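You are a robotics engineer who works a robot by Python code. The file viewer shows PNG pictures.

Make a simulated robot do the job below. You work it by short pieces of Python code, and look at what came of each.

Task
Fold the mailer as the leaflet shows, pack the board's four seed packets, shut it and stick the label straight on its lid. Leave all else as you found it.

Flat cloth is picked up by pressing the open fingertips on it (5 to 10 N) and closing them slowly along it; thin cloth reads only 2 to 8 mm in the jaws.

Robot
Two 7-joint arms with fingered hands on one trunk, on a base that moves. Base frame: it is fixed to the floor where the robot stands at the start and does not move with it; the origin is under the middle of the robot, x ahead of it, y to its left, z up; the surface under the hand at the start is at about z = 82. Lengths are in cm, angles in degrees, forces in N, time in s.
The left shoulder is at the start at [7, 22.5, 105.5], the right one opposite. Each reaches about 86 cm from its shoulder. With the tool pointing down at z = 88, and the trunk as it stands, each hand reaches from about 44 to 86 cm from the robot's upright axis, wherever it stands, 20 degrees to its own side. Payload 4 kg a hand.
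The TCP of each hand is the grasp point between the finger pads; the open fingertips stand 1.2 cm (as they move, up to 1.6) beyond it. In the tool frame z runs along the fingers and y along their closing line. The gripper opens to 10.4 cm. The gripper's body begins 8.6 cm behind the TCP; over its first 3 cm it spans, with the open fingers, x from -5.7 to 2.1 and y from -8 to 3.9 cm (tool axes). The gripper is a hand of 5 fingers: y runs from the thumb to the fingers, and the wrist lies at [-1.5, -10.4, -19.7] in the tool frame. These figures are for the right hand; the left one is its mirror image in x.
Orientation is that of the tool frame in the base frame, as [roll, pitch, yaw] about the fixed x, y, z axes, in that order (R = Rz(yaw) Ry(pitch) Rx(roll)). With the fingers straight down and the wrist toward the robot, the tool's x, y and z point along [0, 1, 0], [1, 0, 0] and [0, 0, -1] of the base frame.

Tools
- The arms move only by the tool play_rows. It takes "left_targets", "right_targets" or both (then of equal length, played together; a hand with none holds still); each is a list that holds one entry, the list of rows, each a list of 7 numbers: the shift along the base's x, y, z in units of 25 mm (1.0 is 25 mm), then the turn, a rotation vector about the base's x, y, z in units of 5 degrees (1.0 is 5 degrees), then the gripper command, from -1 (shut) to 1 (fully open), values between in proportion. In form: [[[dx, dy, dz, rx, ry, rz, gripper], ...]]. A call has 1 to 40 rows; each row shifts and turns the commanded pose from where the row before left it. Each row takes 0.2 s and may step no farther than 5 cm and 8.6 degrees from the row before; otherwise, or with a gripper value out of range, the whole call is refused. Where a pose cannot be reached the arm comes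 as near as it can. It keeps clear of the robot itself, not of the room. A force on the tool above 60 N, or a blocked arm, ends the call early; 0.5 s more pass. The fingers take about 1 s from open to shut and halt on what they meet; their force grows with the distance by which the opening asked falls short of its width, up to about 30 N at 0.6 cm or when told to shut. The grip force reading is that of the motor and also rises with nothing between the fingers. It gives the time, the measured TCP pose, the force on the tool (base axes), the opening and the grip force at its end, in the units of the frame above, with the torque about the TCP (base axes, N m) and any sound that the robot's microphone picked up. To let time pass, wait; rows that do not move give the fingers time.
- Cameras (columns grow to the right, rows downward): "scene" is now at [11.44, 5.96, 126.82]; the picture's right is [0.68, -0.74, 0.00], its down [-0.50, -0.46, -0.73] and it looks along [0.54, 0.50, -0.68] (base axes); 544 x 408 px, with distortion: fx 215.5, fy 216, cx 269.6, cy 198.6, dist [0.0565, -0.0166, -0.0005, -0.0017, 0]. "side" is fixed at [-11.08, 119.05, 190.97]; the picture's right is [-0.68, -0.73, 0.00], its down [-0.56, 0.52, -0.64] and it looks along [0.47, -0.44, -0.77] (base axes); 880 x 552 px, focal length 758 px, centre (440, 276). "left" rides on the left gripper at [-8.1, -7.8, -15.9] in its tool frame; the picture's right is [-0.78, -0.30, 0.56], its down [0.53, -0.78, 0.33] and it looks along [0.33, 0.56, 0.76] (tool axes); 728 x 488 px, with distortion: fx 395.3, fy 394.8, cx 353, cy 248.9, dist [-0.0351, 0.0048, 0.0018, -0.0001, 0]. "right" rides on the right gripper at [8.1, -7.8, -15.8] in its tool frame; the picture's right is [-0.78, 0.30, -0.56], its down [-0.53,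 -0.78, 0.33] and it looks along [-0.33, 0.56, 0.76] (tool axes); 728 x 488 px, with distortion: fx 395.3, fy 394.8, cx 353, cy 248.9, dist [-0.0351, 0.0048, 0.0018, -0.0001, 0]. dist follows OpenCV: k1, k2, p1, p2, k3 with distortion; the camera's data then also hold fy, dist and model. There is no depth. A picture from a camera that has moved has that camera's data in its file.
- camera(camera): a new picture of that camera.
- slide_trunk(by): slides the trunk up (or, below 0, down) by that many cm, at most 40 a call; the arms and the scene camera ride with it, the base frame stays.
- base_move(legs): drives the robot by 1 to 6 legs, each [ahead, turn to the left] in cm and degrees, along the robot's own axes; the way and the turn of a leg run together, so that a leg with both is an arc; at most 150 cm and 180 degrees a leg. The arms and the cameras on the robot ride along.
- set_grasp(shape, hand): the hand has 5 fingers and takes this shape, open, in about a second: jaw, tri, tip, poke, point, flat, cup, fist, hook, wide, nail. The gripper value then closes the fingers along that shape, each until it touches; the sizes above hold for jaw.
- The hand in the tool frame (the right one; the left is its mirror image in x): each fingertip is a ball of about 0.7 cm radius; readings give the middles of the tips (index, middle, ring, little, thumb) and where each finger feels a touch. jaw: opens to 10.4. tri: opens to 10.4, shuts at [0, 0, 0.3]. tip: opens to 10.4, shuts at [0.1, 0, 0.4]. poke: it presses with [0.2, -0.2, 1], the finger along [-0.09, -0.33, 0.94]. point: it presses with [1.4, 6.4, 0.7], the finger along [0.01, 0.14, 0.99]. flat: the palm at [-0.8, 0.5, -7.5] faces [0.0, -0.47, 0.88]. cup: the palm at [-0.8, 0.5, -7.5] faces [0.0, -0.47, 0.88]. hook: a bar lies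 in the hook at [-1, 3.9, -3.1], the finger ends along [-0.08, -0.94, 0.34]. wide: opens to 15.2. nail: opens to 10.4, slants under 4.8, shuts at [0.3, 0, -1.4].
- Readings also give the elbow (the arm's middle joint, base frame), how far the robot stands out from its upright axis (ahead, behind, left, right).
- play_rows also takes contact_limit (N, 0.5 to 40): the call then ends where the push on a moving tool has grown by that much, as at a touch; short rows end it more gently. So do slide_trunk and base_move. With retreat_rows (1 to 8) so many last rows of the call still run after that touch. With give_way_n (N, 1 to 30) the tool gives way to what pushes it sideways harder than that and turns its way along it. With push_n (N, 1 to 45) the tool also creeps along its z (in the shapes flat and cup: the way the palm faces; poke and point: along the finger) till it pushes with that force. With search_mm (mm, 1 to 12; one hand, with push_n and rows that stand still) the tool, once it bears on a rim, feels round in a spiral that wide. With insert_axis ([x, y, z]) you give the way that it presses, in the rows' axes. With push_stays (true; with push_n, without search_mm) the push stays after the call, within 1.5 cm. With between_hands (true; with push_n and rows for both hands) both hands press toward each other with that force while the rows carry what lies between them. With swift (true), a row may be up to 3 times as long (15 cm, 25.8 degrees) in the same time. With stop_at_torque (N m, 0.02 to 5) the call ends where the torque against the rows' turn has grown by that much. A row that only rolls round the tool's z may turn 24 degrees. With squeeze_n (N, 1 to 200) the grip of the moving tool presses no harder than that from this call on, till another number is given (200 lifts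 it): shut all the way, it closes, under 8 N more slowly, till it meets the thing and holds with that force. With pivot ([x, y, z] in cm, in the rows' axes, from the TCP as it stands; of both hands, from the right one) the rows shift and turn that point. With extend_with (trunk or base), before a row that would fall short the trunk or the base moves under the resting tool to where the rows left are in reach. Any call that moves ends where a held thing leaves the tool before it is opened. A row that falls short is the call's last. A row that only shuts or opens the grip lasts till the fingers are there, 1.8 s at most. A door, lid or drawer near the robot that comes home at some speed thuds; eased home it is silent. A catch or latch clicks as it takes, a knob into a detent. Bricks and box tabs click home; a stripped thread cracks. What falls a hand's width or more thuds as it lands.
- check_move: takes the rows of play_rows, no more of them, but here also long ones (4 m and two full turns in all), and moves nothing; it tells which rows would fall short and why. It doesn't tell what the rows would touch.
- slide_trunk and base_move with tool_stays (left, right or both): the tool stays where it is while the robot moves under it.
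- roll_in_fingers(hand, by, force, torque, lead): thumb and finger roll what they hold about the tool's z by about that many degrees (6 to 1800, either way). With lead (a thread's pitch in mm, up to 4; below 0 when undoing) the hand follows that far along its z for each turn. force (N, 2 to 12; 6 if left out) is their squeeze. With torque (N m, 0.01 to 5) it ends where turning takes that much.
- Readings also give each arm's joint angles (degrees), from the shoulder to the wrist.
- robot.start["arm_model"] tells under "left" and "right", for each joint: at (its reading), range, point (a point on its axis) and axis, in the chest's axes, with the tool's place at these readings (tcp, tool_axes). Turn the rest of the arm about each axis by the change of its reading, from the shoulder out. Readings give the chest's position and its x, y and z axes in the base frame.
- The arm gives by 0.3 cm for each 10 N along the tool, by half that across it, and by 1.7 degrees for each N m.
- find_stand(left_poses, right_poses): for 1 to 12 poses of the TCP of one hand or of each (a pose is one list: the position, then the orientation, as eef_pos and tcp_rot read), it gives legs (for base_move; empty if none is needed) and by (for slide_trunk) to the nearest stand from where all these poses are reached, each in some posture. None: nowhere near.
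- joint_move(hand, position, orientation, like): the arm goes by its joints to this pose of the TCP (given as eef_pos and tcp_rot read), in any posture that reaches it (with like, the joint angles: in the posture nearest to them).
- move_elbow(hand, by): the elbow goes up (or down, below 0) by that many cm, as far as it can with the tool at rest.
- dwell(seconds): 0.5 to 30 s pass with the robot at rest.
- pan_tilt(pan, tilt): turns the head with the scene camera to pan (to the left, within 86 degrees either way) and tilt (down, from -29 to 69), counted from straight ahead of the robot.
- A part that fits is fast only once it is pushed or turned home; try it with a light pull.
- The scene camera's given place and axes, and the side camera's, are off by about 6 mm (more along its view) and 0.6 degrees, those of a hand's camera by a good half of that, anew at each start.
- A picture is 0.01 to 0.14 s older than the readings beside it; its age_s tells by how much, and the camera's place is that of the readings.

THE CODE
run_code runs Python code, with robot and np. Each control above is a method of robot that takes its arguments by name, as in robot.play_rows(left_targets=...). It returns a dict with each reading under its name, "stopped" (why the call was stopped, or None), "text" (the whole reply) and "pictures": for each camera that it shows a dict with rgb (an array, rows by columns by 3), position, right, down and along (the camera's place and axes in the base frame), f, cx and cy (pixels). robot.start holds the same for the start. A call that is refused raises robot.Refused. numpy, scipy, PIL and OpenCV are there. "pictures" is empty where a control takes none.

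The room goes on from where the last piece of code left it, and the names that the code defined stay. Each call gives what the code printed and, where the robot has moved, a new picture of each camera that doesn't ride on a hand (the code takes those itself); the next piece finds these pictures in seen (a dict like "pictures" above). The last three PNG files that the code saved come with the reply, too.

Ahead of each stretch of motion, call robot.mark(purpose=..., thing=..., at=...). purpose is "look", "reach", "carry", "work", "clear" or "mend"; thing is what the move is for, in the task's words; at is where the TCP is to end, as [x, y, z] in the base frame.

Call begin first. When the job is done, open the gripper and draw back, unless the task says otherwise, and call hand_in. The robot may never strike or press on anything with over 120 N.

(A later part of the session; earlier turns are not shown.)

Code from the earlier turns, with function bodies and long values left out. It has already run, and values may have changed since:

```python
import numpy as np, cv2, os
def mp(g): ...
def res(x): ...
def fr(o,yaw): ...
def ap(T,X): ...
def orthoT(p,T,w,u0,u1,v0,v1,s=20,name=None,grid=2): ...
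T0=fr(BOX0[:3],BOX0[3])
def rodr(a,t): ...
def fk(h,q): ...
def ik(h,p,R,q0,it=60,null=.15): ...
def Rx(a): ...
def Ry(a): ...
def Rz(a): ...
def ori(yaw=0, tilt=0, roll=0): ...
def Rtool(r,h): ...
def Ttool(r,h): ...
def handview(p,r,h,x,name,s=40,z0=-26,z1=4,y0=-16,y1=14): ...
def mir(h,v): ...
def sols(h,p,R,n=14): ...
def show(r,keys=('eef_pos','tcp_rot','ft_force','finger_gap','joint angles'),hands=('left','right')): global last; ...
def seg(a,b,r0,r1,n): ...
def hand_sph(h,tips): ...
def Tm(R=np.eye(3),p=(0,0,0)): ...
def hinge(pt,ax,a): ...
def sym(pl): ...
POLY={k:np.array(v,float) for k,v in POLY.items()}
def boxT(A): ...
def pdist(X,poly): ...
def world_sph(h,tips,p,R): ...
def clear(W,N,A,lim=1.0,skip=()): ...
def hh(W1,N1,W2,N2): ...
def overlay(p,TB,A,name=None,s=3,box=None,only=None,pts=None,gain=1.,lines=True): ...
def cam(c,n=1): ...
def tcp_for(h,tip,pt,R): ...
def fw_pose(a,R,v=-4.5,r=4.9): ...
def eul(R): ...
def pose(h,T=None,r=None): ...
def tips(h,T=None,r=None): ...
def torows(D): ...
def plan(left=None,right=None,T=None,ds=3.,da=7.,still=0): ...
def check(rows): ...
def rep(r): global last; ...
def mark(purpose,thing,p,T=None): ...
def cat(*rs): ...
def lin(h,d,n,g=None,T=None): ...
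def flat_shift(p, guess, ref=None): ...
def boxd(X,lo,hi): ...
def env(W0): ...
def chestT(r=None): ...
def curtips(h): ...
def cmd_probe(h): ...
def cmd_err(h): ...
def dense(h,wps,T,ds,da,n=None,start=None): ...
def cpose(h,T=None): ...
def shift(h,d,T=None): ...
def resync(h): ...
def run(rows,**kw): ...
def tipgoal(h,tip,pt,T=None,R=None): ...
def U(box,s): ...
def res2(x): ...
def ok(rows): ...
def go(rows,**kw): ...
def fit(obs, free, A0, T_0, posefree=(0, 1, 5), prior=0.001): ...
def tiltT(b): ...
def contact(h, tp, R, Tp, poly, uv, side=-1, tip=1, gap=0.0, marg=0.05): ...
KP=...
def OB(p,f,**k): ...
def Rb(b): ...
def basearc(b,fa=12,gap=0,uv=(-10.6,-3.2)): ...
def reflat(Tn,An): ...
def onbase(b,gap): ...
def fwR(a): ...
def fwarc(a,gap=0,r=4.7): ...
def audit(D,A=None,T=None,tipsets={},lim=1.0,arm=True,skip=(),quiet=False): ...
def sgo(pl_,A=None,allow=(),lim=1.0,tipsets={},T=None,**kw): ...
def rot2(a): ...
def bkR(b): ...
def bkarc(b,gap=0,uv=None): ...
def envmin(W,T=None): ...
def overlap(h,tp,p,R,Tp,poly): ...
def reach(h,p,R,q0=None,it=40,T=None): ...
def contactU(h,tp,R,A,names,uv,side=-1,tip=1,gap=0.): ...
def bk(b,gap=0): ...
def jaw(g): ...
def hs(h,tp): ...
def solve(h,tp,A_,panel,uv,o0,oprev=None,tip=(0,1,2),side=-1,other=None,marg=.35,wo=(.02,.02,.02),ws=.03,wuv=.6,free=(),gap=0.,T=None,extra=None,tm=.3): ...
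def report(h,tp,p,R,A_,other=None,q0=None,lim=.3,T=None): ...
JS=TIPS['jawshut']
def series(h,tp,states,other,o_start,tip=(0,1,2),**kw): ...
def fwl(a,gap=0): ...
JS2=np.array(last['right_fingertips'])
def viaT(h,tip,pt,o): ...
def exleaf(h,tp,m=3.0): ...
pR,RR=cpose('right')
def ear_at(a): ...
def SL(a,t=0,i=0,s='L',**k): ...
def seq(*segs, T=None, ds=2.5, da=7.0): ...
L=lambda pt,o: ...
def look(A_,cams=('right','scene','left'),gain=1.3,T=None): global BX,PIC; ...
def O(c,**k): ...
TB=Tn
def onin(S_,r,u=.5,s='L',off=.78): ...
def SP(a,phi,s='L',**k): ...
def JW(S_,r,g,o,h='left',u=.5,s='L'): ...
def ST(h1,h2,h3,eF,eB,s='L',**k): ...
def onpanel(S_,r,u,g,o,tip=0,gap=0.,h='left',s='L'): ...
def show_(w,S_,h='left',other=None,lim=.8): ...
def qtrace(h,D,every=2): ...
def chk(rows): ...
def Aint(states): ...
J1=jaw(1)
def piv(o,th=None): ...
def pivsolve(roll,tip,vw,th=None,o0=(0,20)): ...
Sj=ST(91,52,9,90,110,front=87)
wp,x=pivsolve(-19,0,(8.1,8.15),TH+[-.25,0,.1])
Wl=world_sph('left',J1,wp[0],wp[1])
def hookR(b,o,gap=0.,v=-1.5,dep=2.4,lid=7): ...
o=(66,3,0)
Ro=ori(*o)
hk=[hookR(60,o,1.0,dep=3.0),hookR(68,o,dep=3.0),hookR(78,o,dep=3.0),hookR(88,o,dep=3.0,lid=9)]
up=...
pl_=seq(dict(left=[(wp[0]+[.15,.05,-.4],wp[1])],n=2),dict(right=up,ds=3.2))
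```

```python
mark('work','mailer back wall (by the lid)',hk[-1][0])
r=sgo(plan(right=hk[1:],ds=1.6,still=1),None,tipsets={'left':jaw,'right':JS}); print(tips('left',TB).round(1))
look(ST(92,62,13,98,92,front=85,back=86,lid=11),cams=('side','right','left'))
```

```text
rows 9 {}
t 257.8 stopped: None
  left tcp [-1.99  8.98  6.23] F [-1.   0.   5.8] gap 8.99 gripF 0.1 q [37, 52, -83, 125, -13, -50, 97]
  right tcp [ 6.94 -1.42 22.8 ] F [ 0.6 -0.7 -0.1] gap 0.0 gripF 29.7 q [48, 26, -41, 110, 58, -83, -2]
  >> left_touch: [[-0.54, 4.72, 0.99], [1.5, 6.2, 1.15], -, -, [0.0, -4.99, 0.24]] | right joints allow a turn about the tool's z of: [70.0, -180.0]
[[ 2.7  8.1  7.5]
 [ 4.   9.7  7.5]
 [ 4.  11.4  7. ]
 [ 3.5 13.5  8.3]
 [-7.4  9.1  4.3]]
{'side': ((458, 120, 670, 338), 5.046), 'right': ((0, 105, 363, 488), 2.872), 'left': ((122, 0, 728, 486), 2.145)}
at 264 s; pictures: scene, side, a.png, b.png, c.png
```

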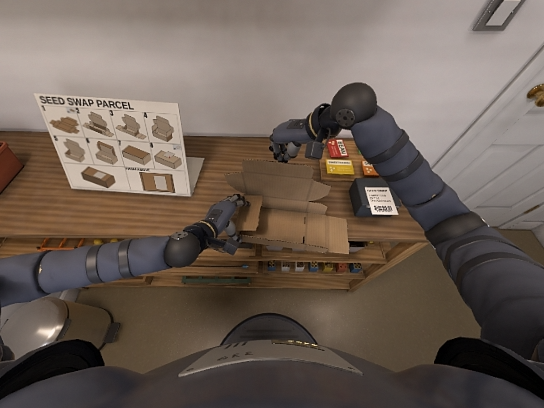

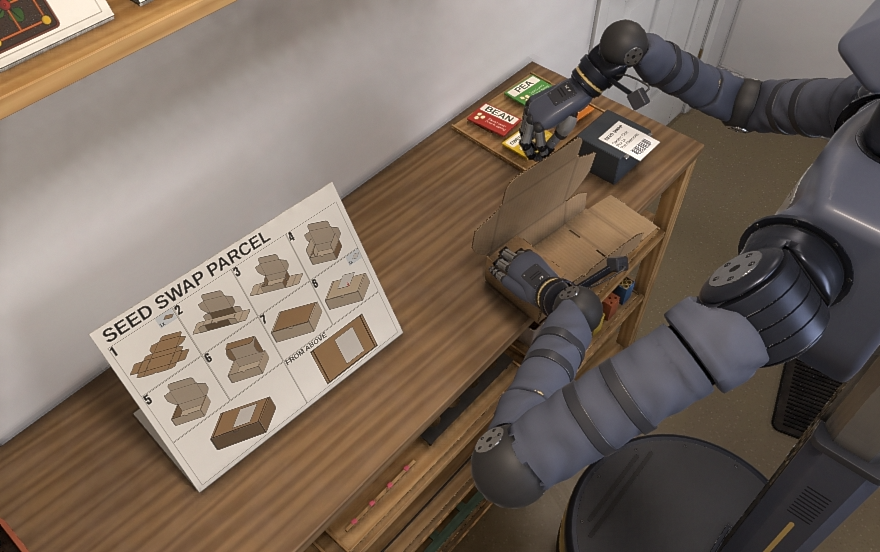

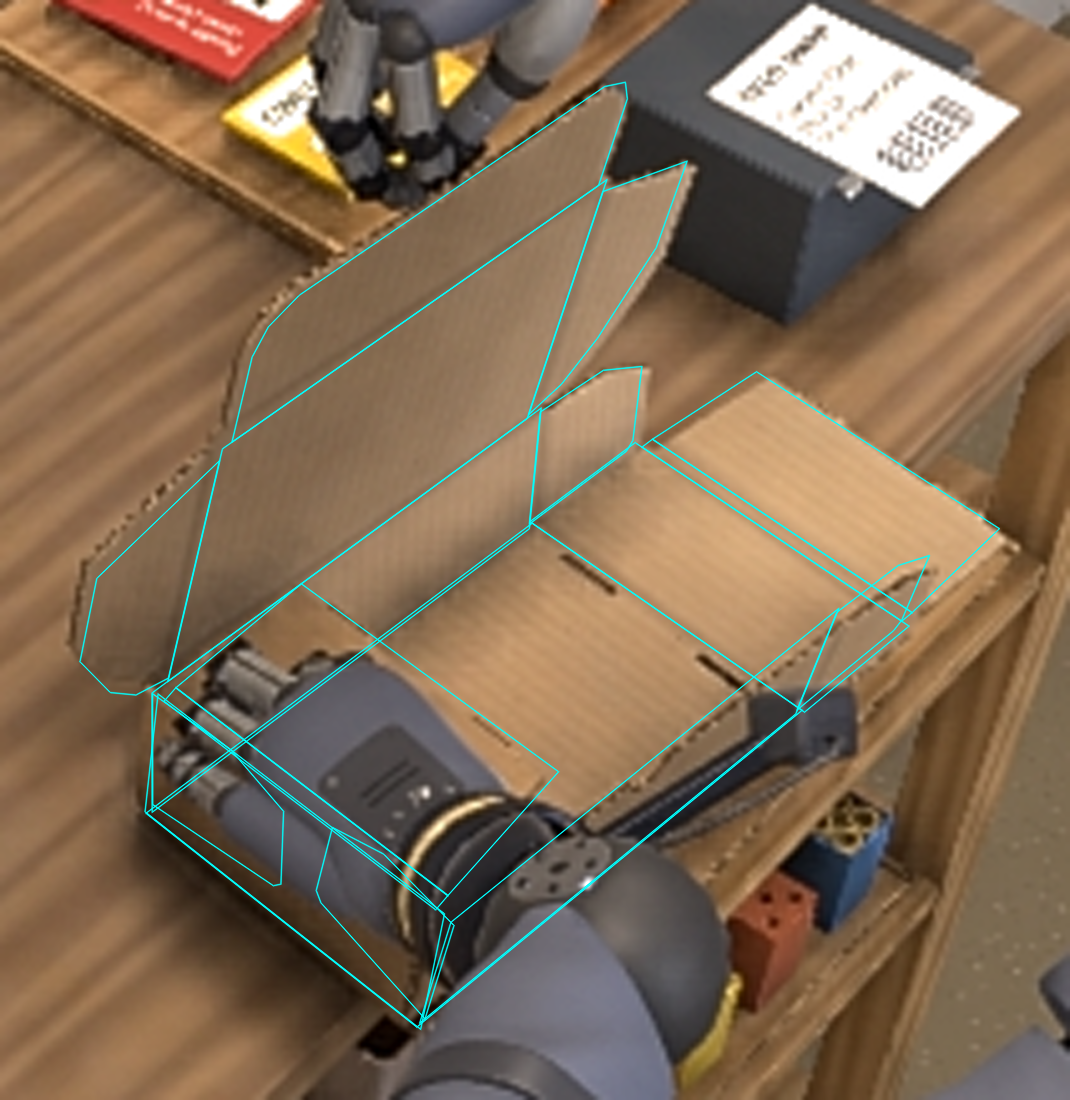

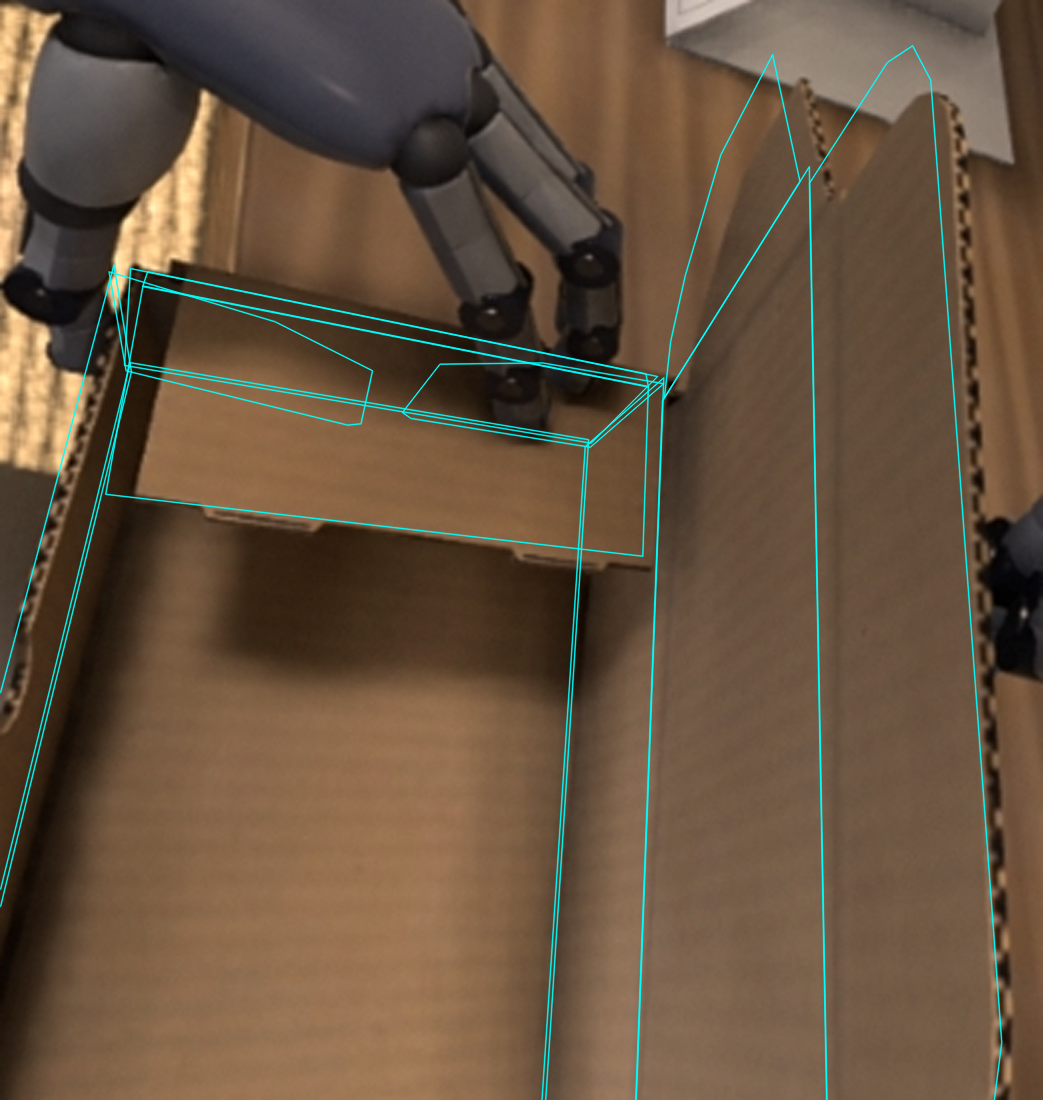

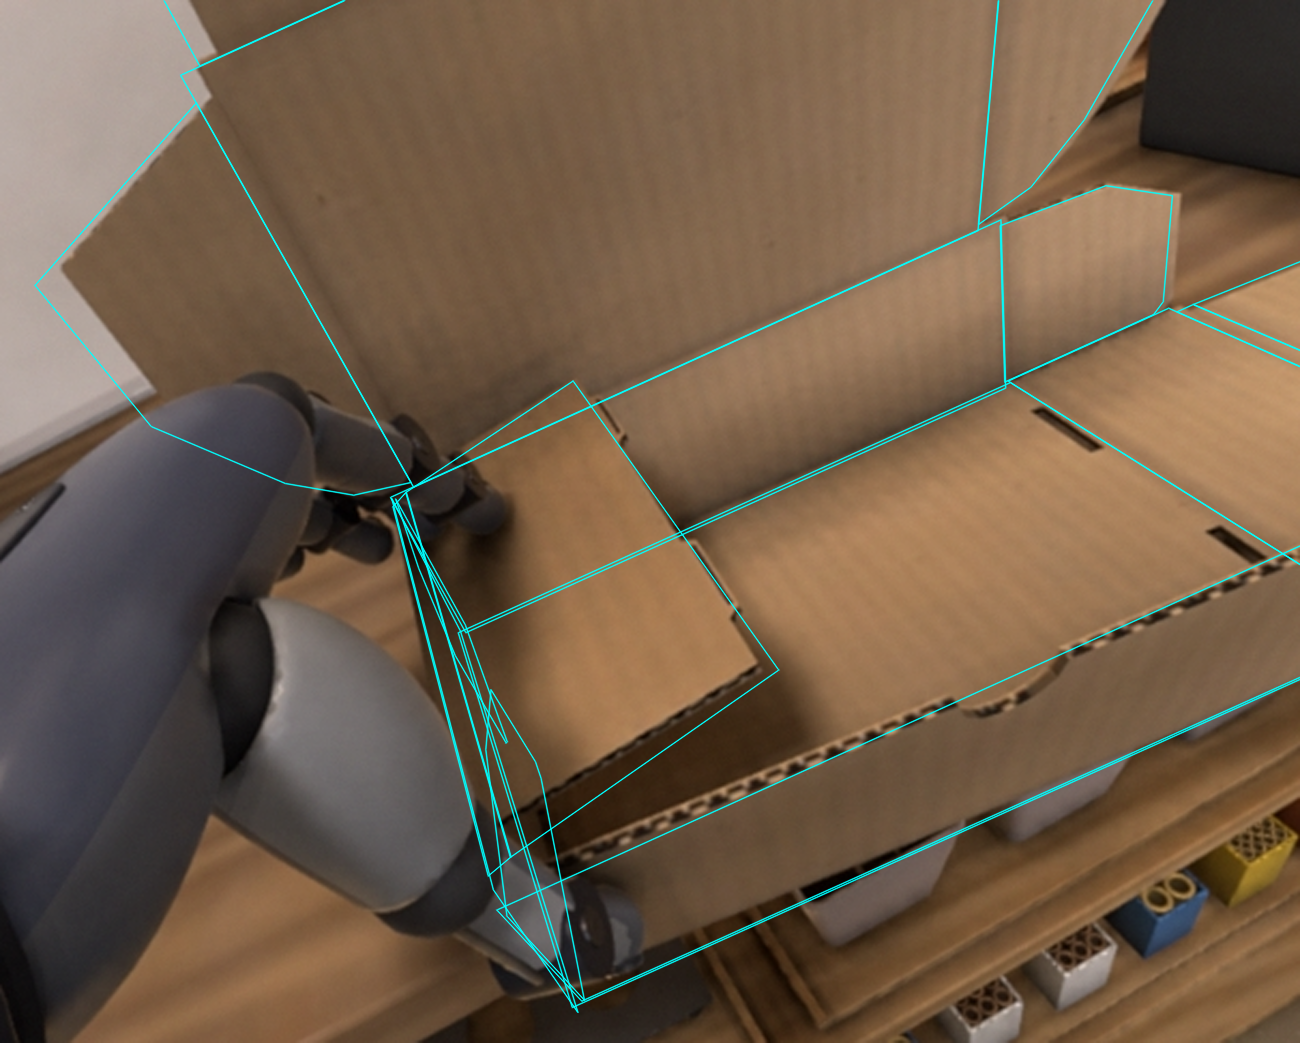

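```python
obs=O('side',slotRB=(589,574),innerRF=(1004,535),innerRB=(760,372))+O('left',slotRB=(1067,429),innerLF=(758,666))+O('right',innerLF=(137,494),innerLB=(650,568))
fr_=U(*BX['right']); fl=U(*BX['left']); fs=U(*BX['side'])
obs+=[(PIC['right'],'sideL',(-6.8,17.2),fr_(172,261)),(PIC['left'],'front',(-12.98,1.4),fl(955,703)),(PIC['left'],'earBR',(11.07,-16.64),fl(1180,194)),(PIC['side'],'earBR',(11.07,-16.64),fs(648,369)),(PIC['side'],'dustL',(23.15,15.09),fs(80,572))]
print(KP['notchL'])
Tn,An=fit(obs,['sideL','topL','front','back','lid'],ST(92,62,13,98,92,front=85,back=86,lid=11),TB,prior=.02)
overlay(PIC['right'],Tn,An,'a.png',gain=1.6,box=(0,170,280,340),s=4.5)
```

```text
('front', (-12.92, 1.1))
pose [ 0.41 -0.29  0.    0.    0.   -1.51] {'sideL': 89.5, 'topL': 68.2, 'front': 81.5, 'back': 85.1, 'lid': 12.3} res [1.2 0.8 1.2 1.1 0.7 0.5 1.1 2.7 1.2 0.1 1.1 2. ]
at 264 s; pictures: a.png
```

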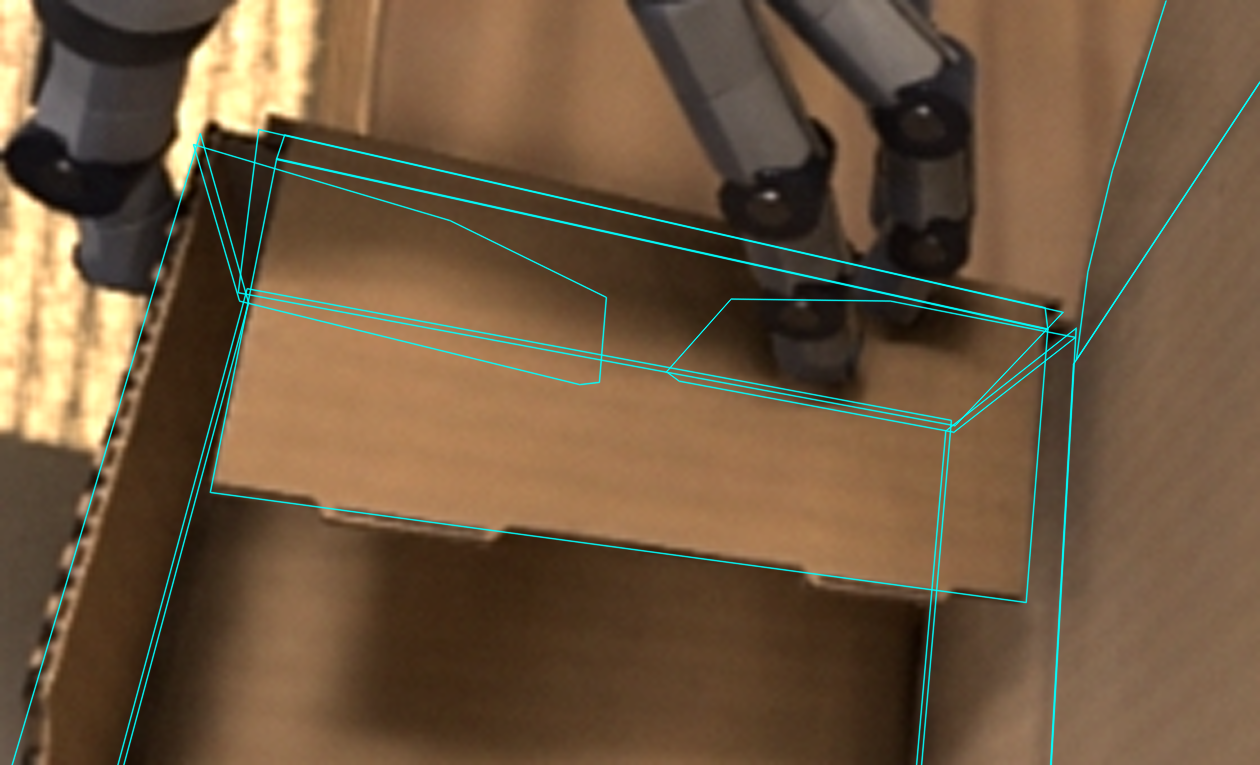

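```python
TB=Tn; print(tips('left',TB).round(2)); p0,R0=cpose('left'); TH=p0+R0@mir('left',J1[4]); print(TH, (mir('left',J1)@R0.T+p0).round(2))
wq,x=pivsolve(-3,1,(9.45,6.6),TH+[.3,-.3,0]); print(x)
Sc_=ST(90,88,14,90,90,front=87,back=87,lid=10); show_(wq,Sc_,lim=1.0); print((mir('left',J1)@wq[1].T+wq[0]).round(2))
mark('work','mailer left inner wall',wq[0])
r=sgo(plan(left=[wq],right=[shift('right',(-.8,0,0))],ds=.8,da=4,still=2),None,tipsets={'left':jaw,'right':JS}); print(tips('left',TB).round(1))
look(Sc_,cams=('scene','right','left'))
```

```text
[[ 2.07  8.45  7.52]
 [ 3.32 10.05  7.45]
 [ 3.27 11.78  7.05]
 [ 2.75 13.87  8.32]
 [-8.08  9.13  4.33]]
[-8.44026341  9.20105416  4.11922049] [[ 2.73  8.51  7.75]
 [ 3.04 10.07  7.14]
 [ 3.21 11.81  6.97]
 [ 2.56 13.87  8.1 ]
 [-8.44  9.2   4.12]]
[-3.36986132 13.35136629]
ix [3.3 7.8 6.8] mid [3.5 9.4 6.6] th [-8.1  8.9  4.1]   tcp [-2.4  8.6  5.7] {'front': (0.44, 'thumb'), 'earBL': (0.36, 'ring'), 'sideL': (-0.07, 'ring'), 'topL': (-0.07, 'ring'), 'innerL': (-0.38, 'middle')} {} hh None [30, 40, -72, 125, -5, -71, 72] 
[[ 3.27  7.77  6.76]
 [ 3.49  9.45  6.6 ]
 [ 3.59 11.17  6.92]
 [ 2.96 12.8   8.62]
 [-8.14  8.9   4.12]]
rows 5 {}
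t 267.6 stopped: None
  left tcp [-2.42  8.59  6.  ] F [-4.1  1.9  7.5] gap 9.02 gripF 0.1 q [44, 42, -88, 125, -5, -72, 84]
  right tcp [ 5.85 -1.06 22.9 ] F [0.5 0.3 0.5] gap 0.0 gripF 30.0 q [48, 26, -41, 111, 58, -83, -1]
  >> left_mean force: [-2.95, 1.42, 7.49] | left_touch: [[-0.53, 4.79, 1.12], [1.48, 6.35, 1.1], -, -, [-0.13, -4.93, 0.21]] | right_mean force: [0.28, -0.19, 0.16] | left joints allow a turn about the tool's z of: [80.0, -60.0] | right joints allow a turn about the tool's z of: [70.0, -180.0]
[[ 2.6  7.7  6.8]
 [ 3.6  9.4  7.1]
 [ 3.4 11.1  7.2]
 [ 2.9 12.8  9.1]
 [-7.8  8.7  4.5]]
{'scene': ((209, 143, 364, 268), 6), 'right': ((0, 118, 387, 488), 2.973), 'left': ((2, 0, 728, 469), 1.791)}
at 274 s; pictures: scene, side, a.png, b.png, c.png
```

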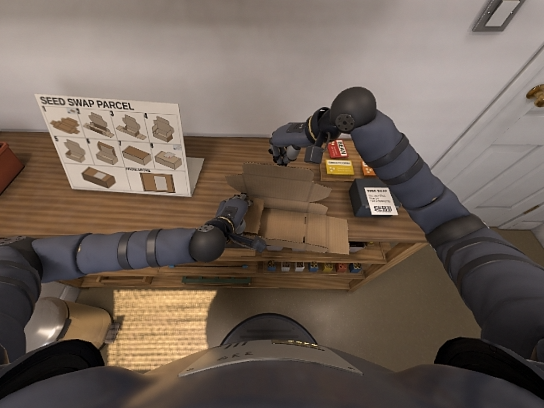

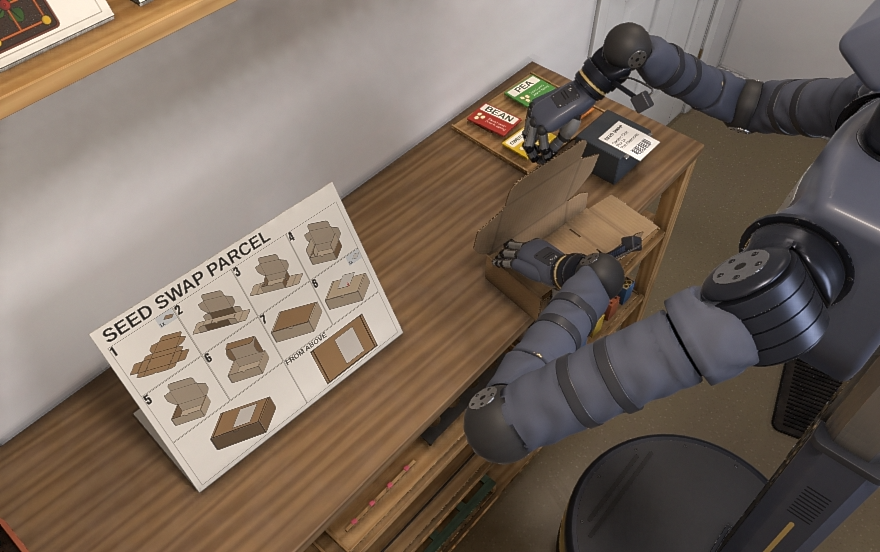

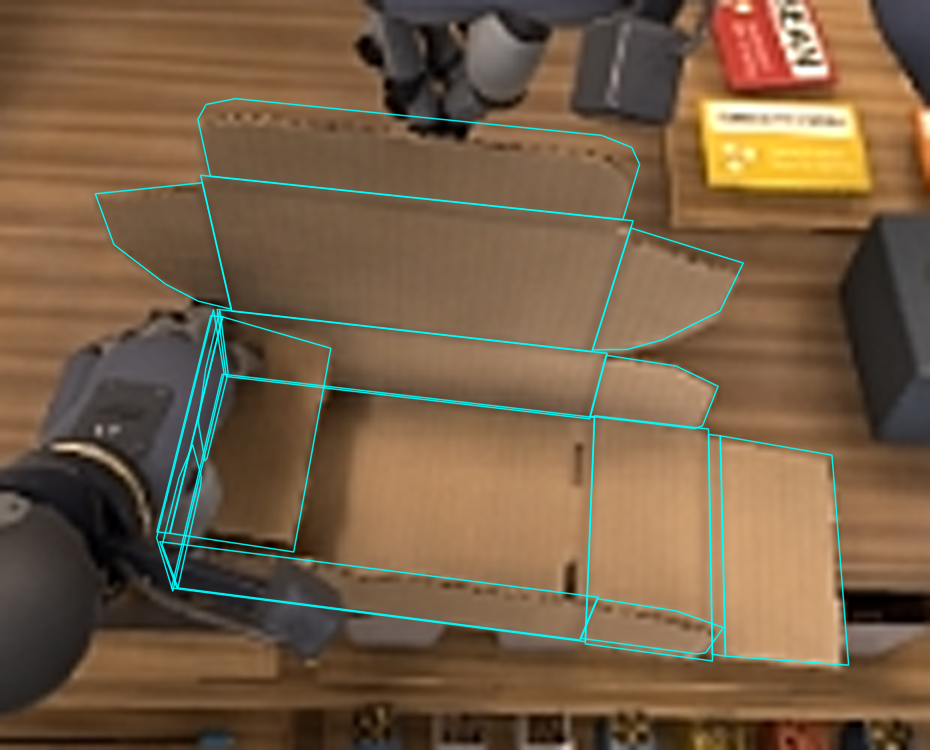

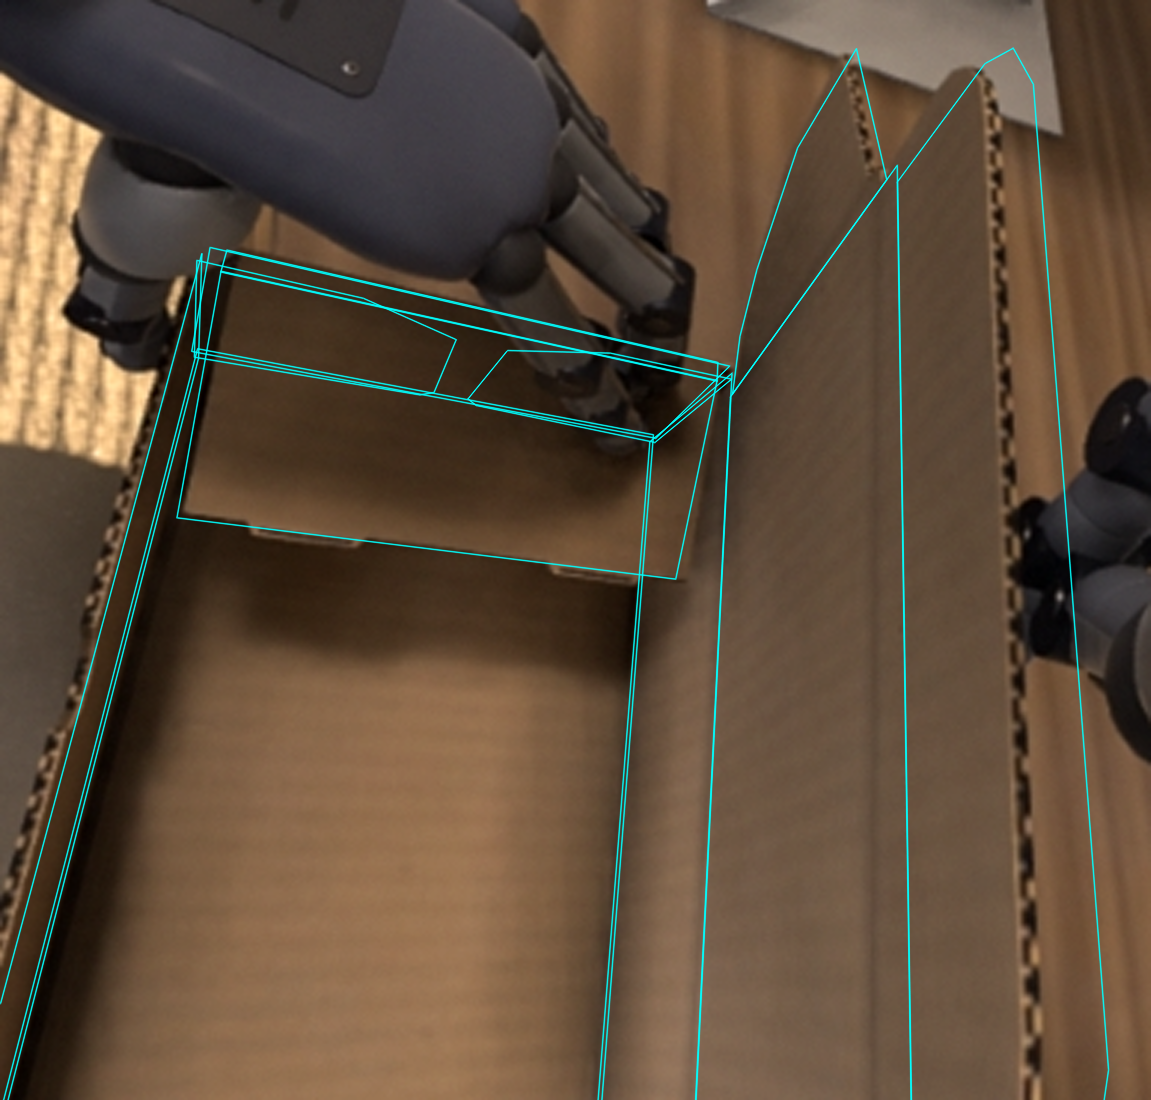

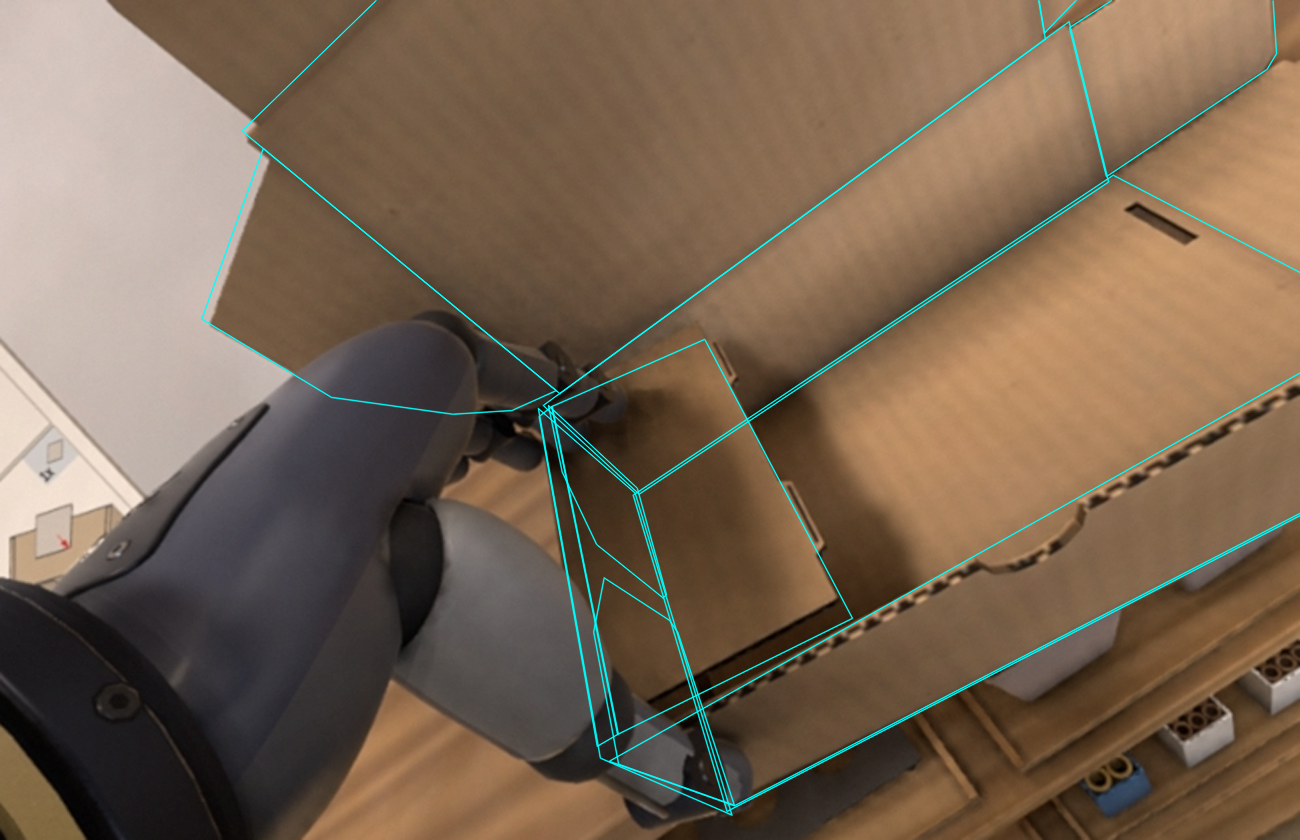

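```python
Te=np.linalg.inv(TB)@T0; print([ap(Te,(-14.25,v,0)).round(2).tolist() for v in (10,0,-5,-16)])
p0,R0=cpose('right'); Rh=ori(70,0,-5)
dn=[(p0+[2.6,0,1.0],R0),(p0+[3.0,-.5,5.0],R0),(np.array([2.0,-3.5,27.5]),ori(68,1,-3)),(np.array([-1.2,-4.6,21]),Rh),(np.array([-.7,-4.8,8]),Rh),(np.array([-.6,-4.8,1.7]),Rh)]
pl_=plan(right=dn,ds=3.2); Ah=dict(Sc_,back=85,lid=9)
print(chk(pl_[0])); bad,wv=audit(pl_[1],Ah,tipsets={'left':jaw,'right':JS},lim=1.5)
```

```text
[[-5.34, 10.28, 0.0], [-4.14, 0.35, 0.0], [-3.54, -4.61, 0.0], [-2.22, -15.53, 0.0]]
every row is in reach
rows 13 {'right tuck': (-0.93, 'index', 0), 'right lid': (1.3, 'palm', 10), 'right table': (0.71, 'index', 13), 'right base': (0.55, 'index', 13)}
at 276 s; pictures: scene, side
```

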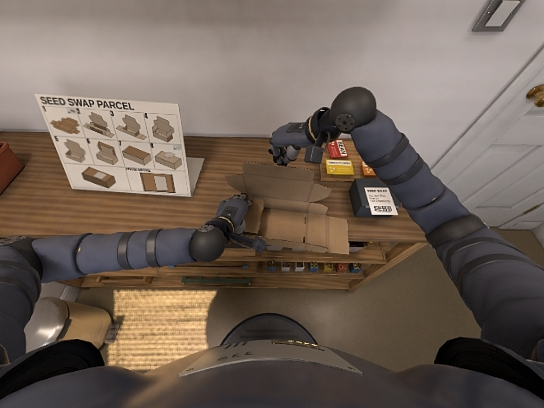

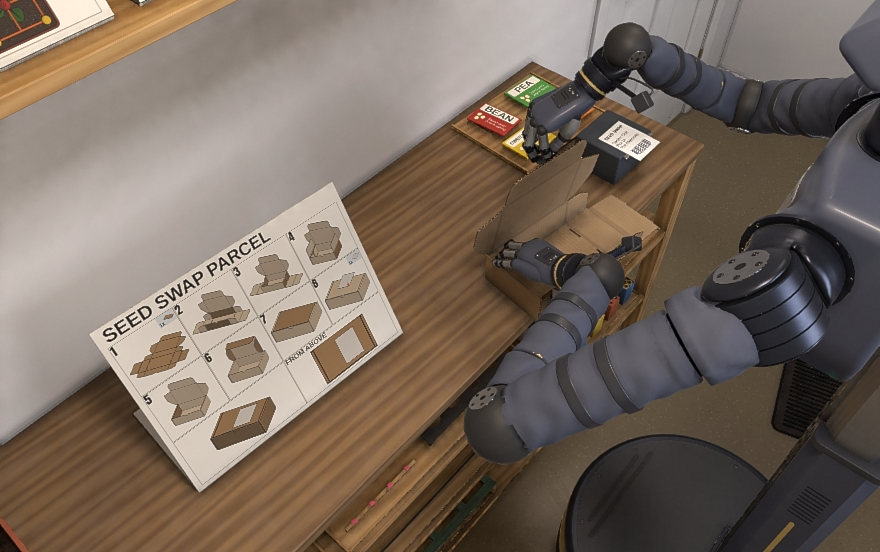

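```python
dn=[(p0+[2.4,0,1.0],R0),(p0+[2.6,-.5,5.0],R0),(np.array([1.0,-3.5,27.5]),ori(68,1,-3)),(np.array([-2.6,-4.6,22]),Rh),(np.array([-1.8,-4.8,9]),Rh),(np.array([-.6,-4.8,1.5]),Rh)]
pl_=plan(right=dn,ds=3.2); audit(pl_[1],dict(Ah,lid=11,tuck=4),tipsets={'left':jaw,'right':JS},lim=1.5)
mark('reach','mailer floor (hold down)',(-.6,-4.8,1.1))
r=sgo(pl_,None,tipsets={'left':jaw,'right':JS})
r=run(lin('right',(0,0,0),3),push_n=18,push_stays=True)
print(tips('left',TB).round(1))
look(dict(Sc_,back=85,lid=9),cams=('scene','right','left'))
```

```text
rows 13 {'right tuck': (-0.85, 'thumb', 0), 'right table': (0.51, 'index', 13), 'right base': (0.35, 'index', 13)}
rows 13 {'right table': (0.51, 'index', 13)}
t 280.9 stopped: None
  left tcp [-2.45  8.62  6.13] F [-1.5  0.9  5.8] gap 9.17 gripF 0.0 q [44, 42, -88, 125, -5, -72, 84]
  right tcp [-0.67 -4.69  1.41] F [ 0.3 -0.4 -1. ] gap 0.0 gripF 29.9 q [23, 35, -53, 111, 38, -57, -8]
  >> left_touch: [-, [1.55, 6.16, 1.13], -, -, [-0.04, -4.95, 0.23]] | right joints allow a turn about the tool's z of: [100.0, -200.0]
t 282.5 stopped: None
  left tcp [-2.25  8.61  6.02] F [0.4 0.2 6.5] gap 9.1 gripF 0.1 q [44, 42, -88, 125, -5, -72, 84]
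  right tcp [-0.49 -4.59  1.14] F [-3.1 -0.7 15.5] gap 0.0 gripF 30.4 q [23, 34, -53, 110, 38, -56, -9]
  >> left_mean force: [-0.24, 0.25, 5.0] | left_touch: [-, [1.5, 6.23, 1.1], -, -, [-0.03, -4.87, 0.16]] | right_mean force: [-1.97, -0.66, 9.34] | right_still pressing with: 18 | right joints allow a turn about the tool's z of: [100.0, -170.0]
[[ 3.5  7.7  7.2]
 [ 3.8  9.4  7. ]
 [ 3.6 11.1  7.2]
 [ 3.1 12.8  9.1]
 [-7.6  8.7  4.6]]
{'scene': ((210, 140, 364, 268), 6), 'right': ((145, 0, 728, 488), 2.23), 'left': ((14, 0, 728, 468), 1.821)}
at 288 s; pictures: scene, side, a.png, b.png, c.png
```

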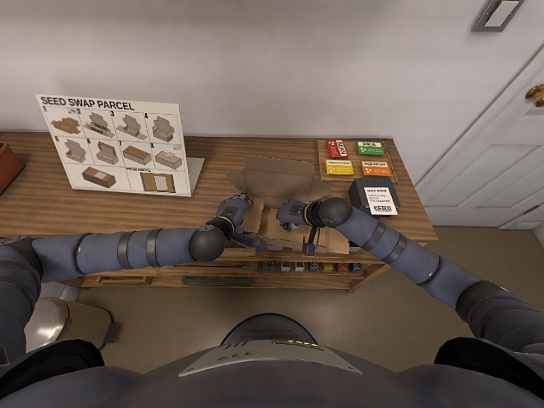

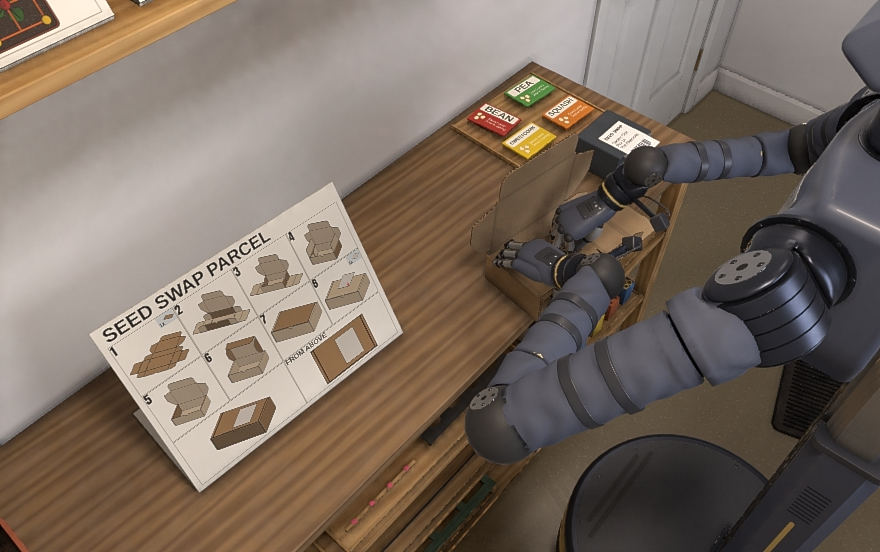

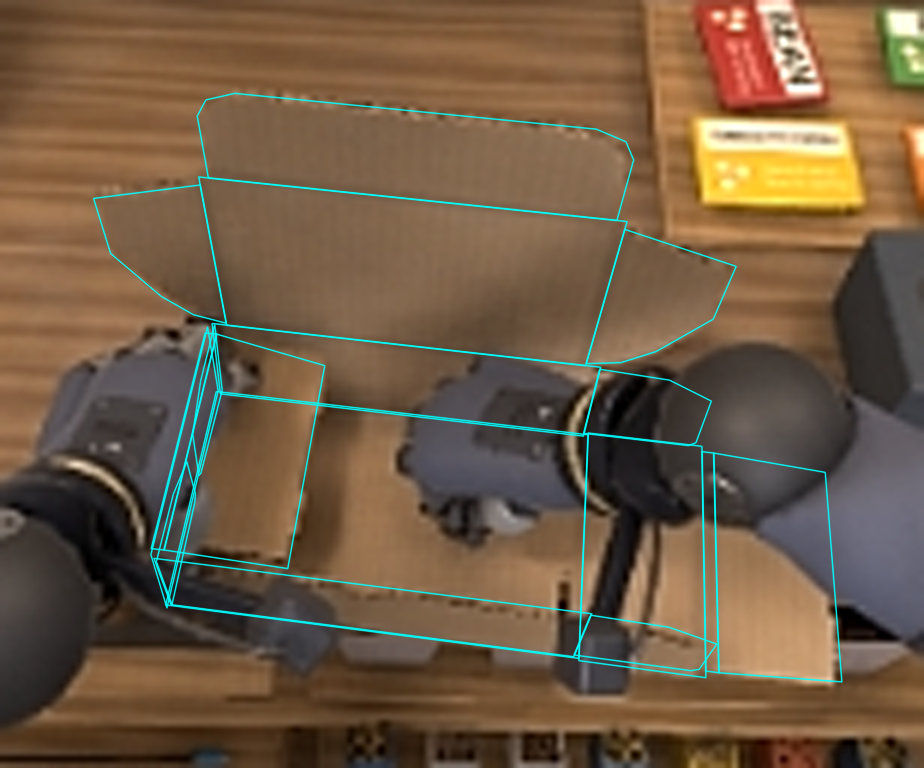

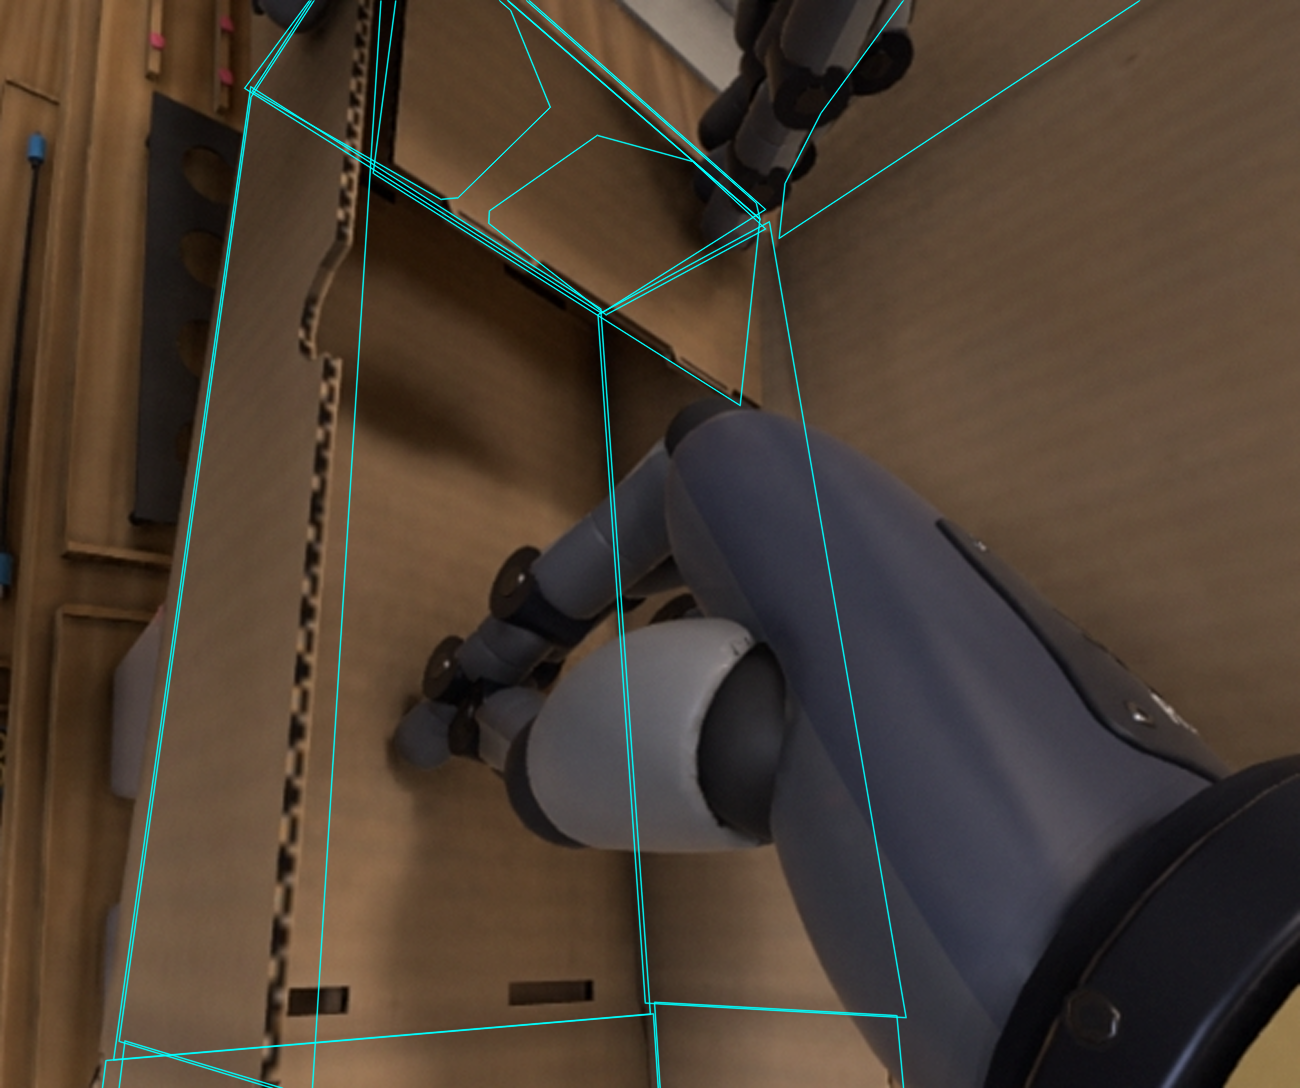

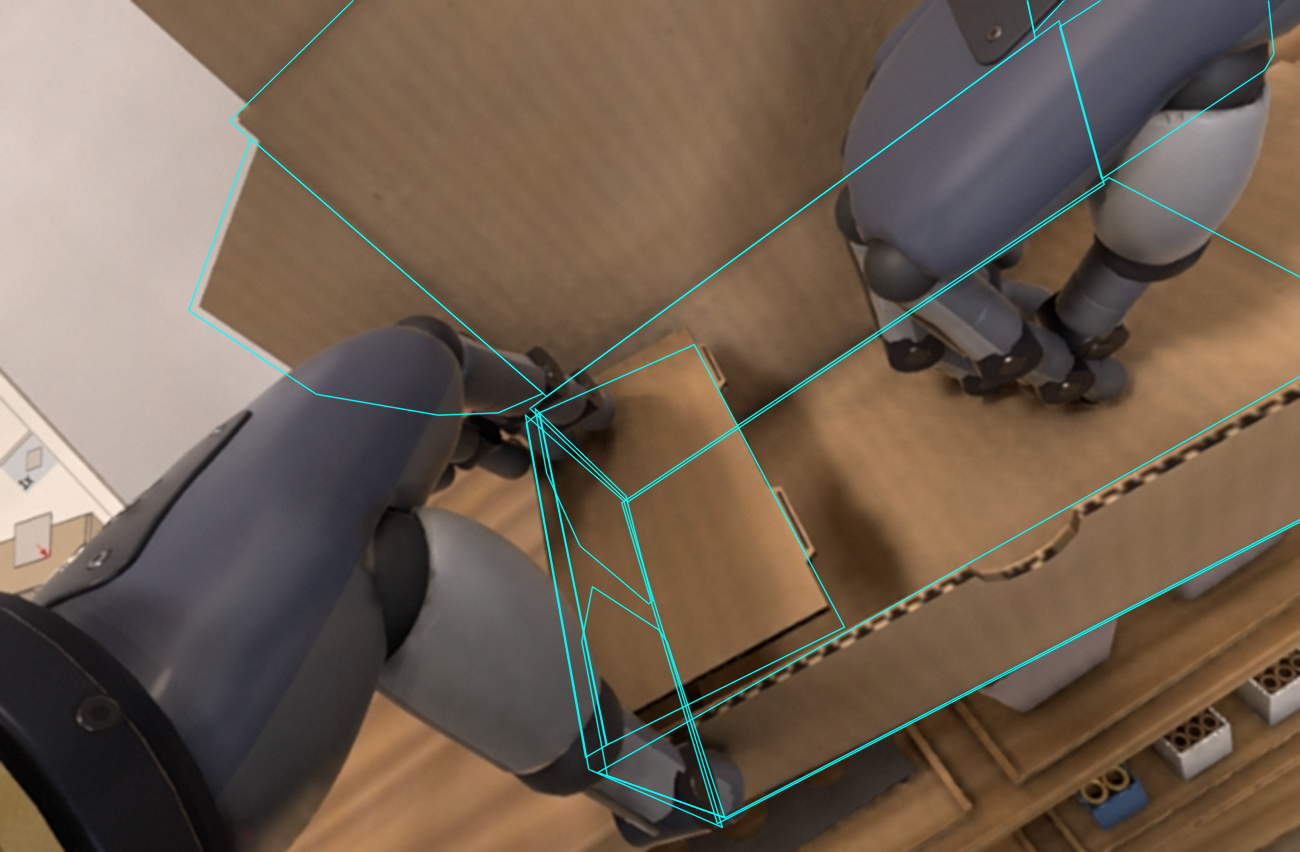

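```python
def JM(pt,g,o,h='left'): R=ori(*o); return (tcp_for(h,jaw(g)[1],pt,R),R,g)
Wr2=world_sph('right',JS2,*pose('right',TB)); Ah=dict(Sc_,back=85,front=84,lid=9)
sb=[JM((2.0,9.3,6.6),1,(-6,15,-2)),JM((1.0,8.8,6.5),1,(-22,24,0)),JM((.7,8.2,6.4),1,(-42,28,0)),JM((.7,7.5,6.2),1,(-60,27,0)),JM((.7,6.7,5.9),.7,(-76,21,0)),JM((.7,5.9,5.55),.1,(-90,10,0))]
for x in sb: show_(x,Ah,other=Wr2)
pl_=plan(left=sb,ds=1.5,da=7); print(qtrace('left',pl_[1])); print(chk(pl_[0]),'|',chk(plan(left=sb,ds=2.5,da=8.4)[0]))
cl=[JM((.7,6.0,4.9),-.2,(-90,2,0)),JM((.7,6.9,3.6),-.38,(-90,-9,0)),JM((.7,8.1,2.8),-.62,(-90,-12,0)),JM((.7,9.35,2.45),-.86,(-90,-8,0))]
for x,ph in zip(cl,(120,140,160,178)): show_(x,dict(Ah,topL=90,innerL=ph-90),other=Wr2)
print(chk(plan(left=sb+cl,ds=1.5,da=7)[0]))
```

```text
ix [1.7 7.6 6.7] mid [2.  9.3 6.6] th [-9.6  9.3  3.8]   tcp [-3.9  8.8  5.5] {'earBL': (0.62, 'ring'), 'sideL': (-0.12, 'ring'), 'topL': (-0.12, 'ring'), 'innerL': (-0.35, 'middle')} {} hh 7.3 [28, 42, -73, 126, -9, -69, 71] 
ix [0.2 7.3 6.6] mid [1.  8.8 6.5] th [-9.5 11.9  1.9]   tcp [-4.6  9.9  4.5] {'earBL': (0.74, 'ring'), 'sideL': (-0.07, 'ring'), 'topL': (-0.21, 'ring'), 'innerL': (-0.35, 'middle')} {} hh 7.0 [26, 52, -75, 124, -20, -43, 72] 
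ix [-0.5  7.   6.4] mid [0.7 8.2 6.4] th [-7.9 14.4  1. ]   tcp [-4. 11.  4.] {'sideL': (0.58, 'ring'), 'topL': (-0.01, 'ring'), 'innerL': (-0.32, 'middle')} {} hh 6.8 [32, 58, -78, 115, -21, -12, 72] 
ix [-0.8  6.8  6.2] mid [0.7 7.5 6.2] th [-5.6 16.2  1. ]   tcp [-3.  11.7  3.9] {'innerL': (-0.37, 'middle')} {'table': 0.4} hh 6.6 [53, 57, -96, 104, -16, 10, 69] 
ix [-1.   6.4  5.9] mid [0.7 6.7 5.9] th [-2.7 15.8  2.4]   tcp [-1.6 11.2  4.4] {'innerL': (-0.5, 'middle')} {} hh 6.2 [77, 47, -121, 95, -9, 24, 68] 
ix [-1.   6.   5.6] mid [0.7 5.9 5.6] th [-0.4 13.   4.5]   tcp [-0.4  9.5  5.3] {'innerL': (-0.67, 'middle')} {} hh 4.3 [93, 31, -137, 91, -7, 29, 71] 
[[42, -86, -4, -71, 82], [37, -85, -13, -62, 79], [33, -84, -23, -44, 79], [33, -82, -24, -22, 77], [41, -86, -21, -4, 73], [55, -98, -21, 12, 74], [68, -108, -27, 24, 81], [78, -115, -36, 31, 91]]
every row is in reach | every row is in reach
ix [-1.   6.   4.9] mid [0.7 6.  4.9] th [-0.4 11.6  4.8]   tcp [-0.4  8.8  5.2] {'earFL': (0.44, 'thumb'), 'sideL': (0.04, 'thumb'), 'topL': (0.65, 'thumb'), 'innerL': (0.07, 'middle')} {} hh 3.5 [99, 23, -144, 93, -6, 23, 77] 
ix [-1.   6.9  3.6] mid [0.7 6.9 3.6] th [-0.4 11.5  4.5]   tcp [-0.4  9.1  4.4] {'earFL': (0.32, 'thumb'), 'earBL': (0.78, 'thumb'), 'sideL': (-0.07, 'thumb'), 'topL': (0.49, 'thumb'), 'innerL': (-0.04, 'middle')} {} hh 3.3 [70, 35, -97, 94, 92, -52, -45] 
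ix [-1.   8.1  2.8] mid [0.7 8.1 2.8] th [-0.4 11.5  3.6]   tcp [-0.4  9.7  3.5] {'earFL': (0.23, 'thumb'), 'earBL': (0.69, 'thumb'), 'sideL': (-0.13, 'thumb'), 'topL': (0.59, 'thumb'), 'innerL': (-0.06, 'index')} {} hh 3.9 [70, 34, -97, 93, 89, -53, -43] 
ix [-1.   9.4  2.5] mid [0.7 9.4 2.4] th [-0.4 11.5  2.9]   tcp [-0.4 10.3  3. ] {'earFL': (0.27, 'thumb'), 'earBL': (0.39, 'middle'), 'sideL': (-0.06, 'thumb'), 'innerL': (-0.12, 'index')} {} hh 5.1 [68, 36, -96, 92, 93, -51, -49] 
every row is in reach
at 292 s; pictures: scene, side
```

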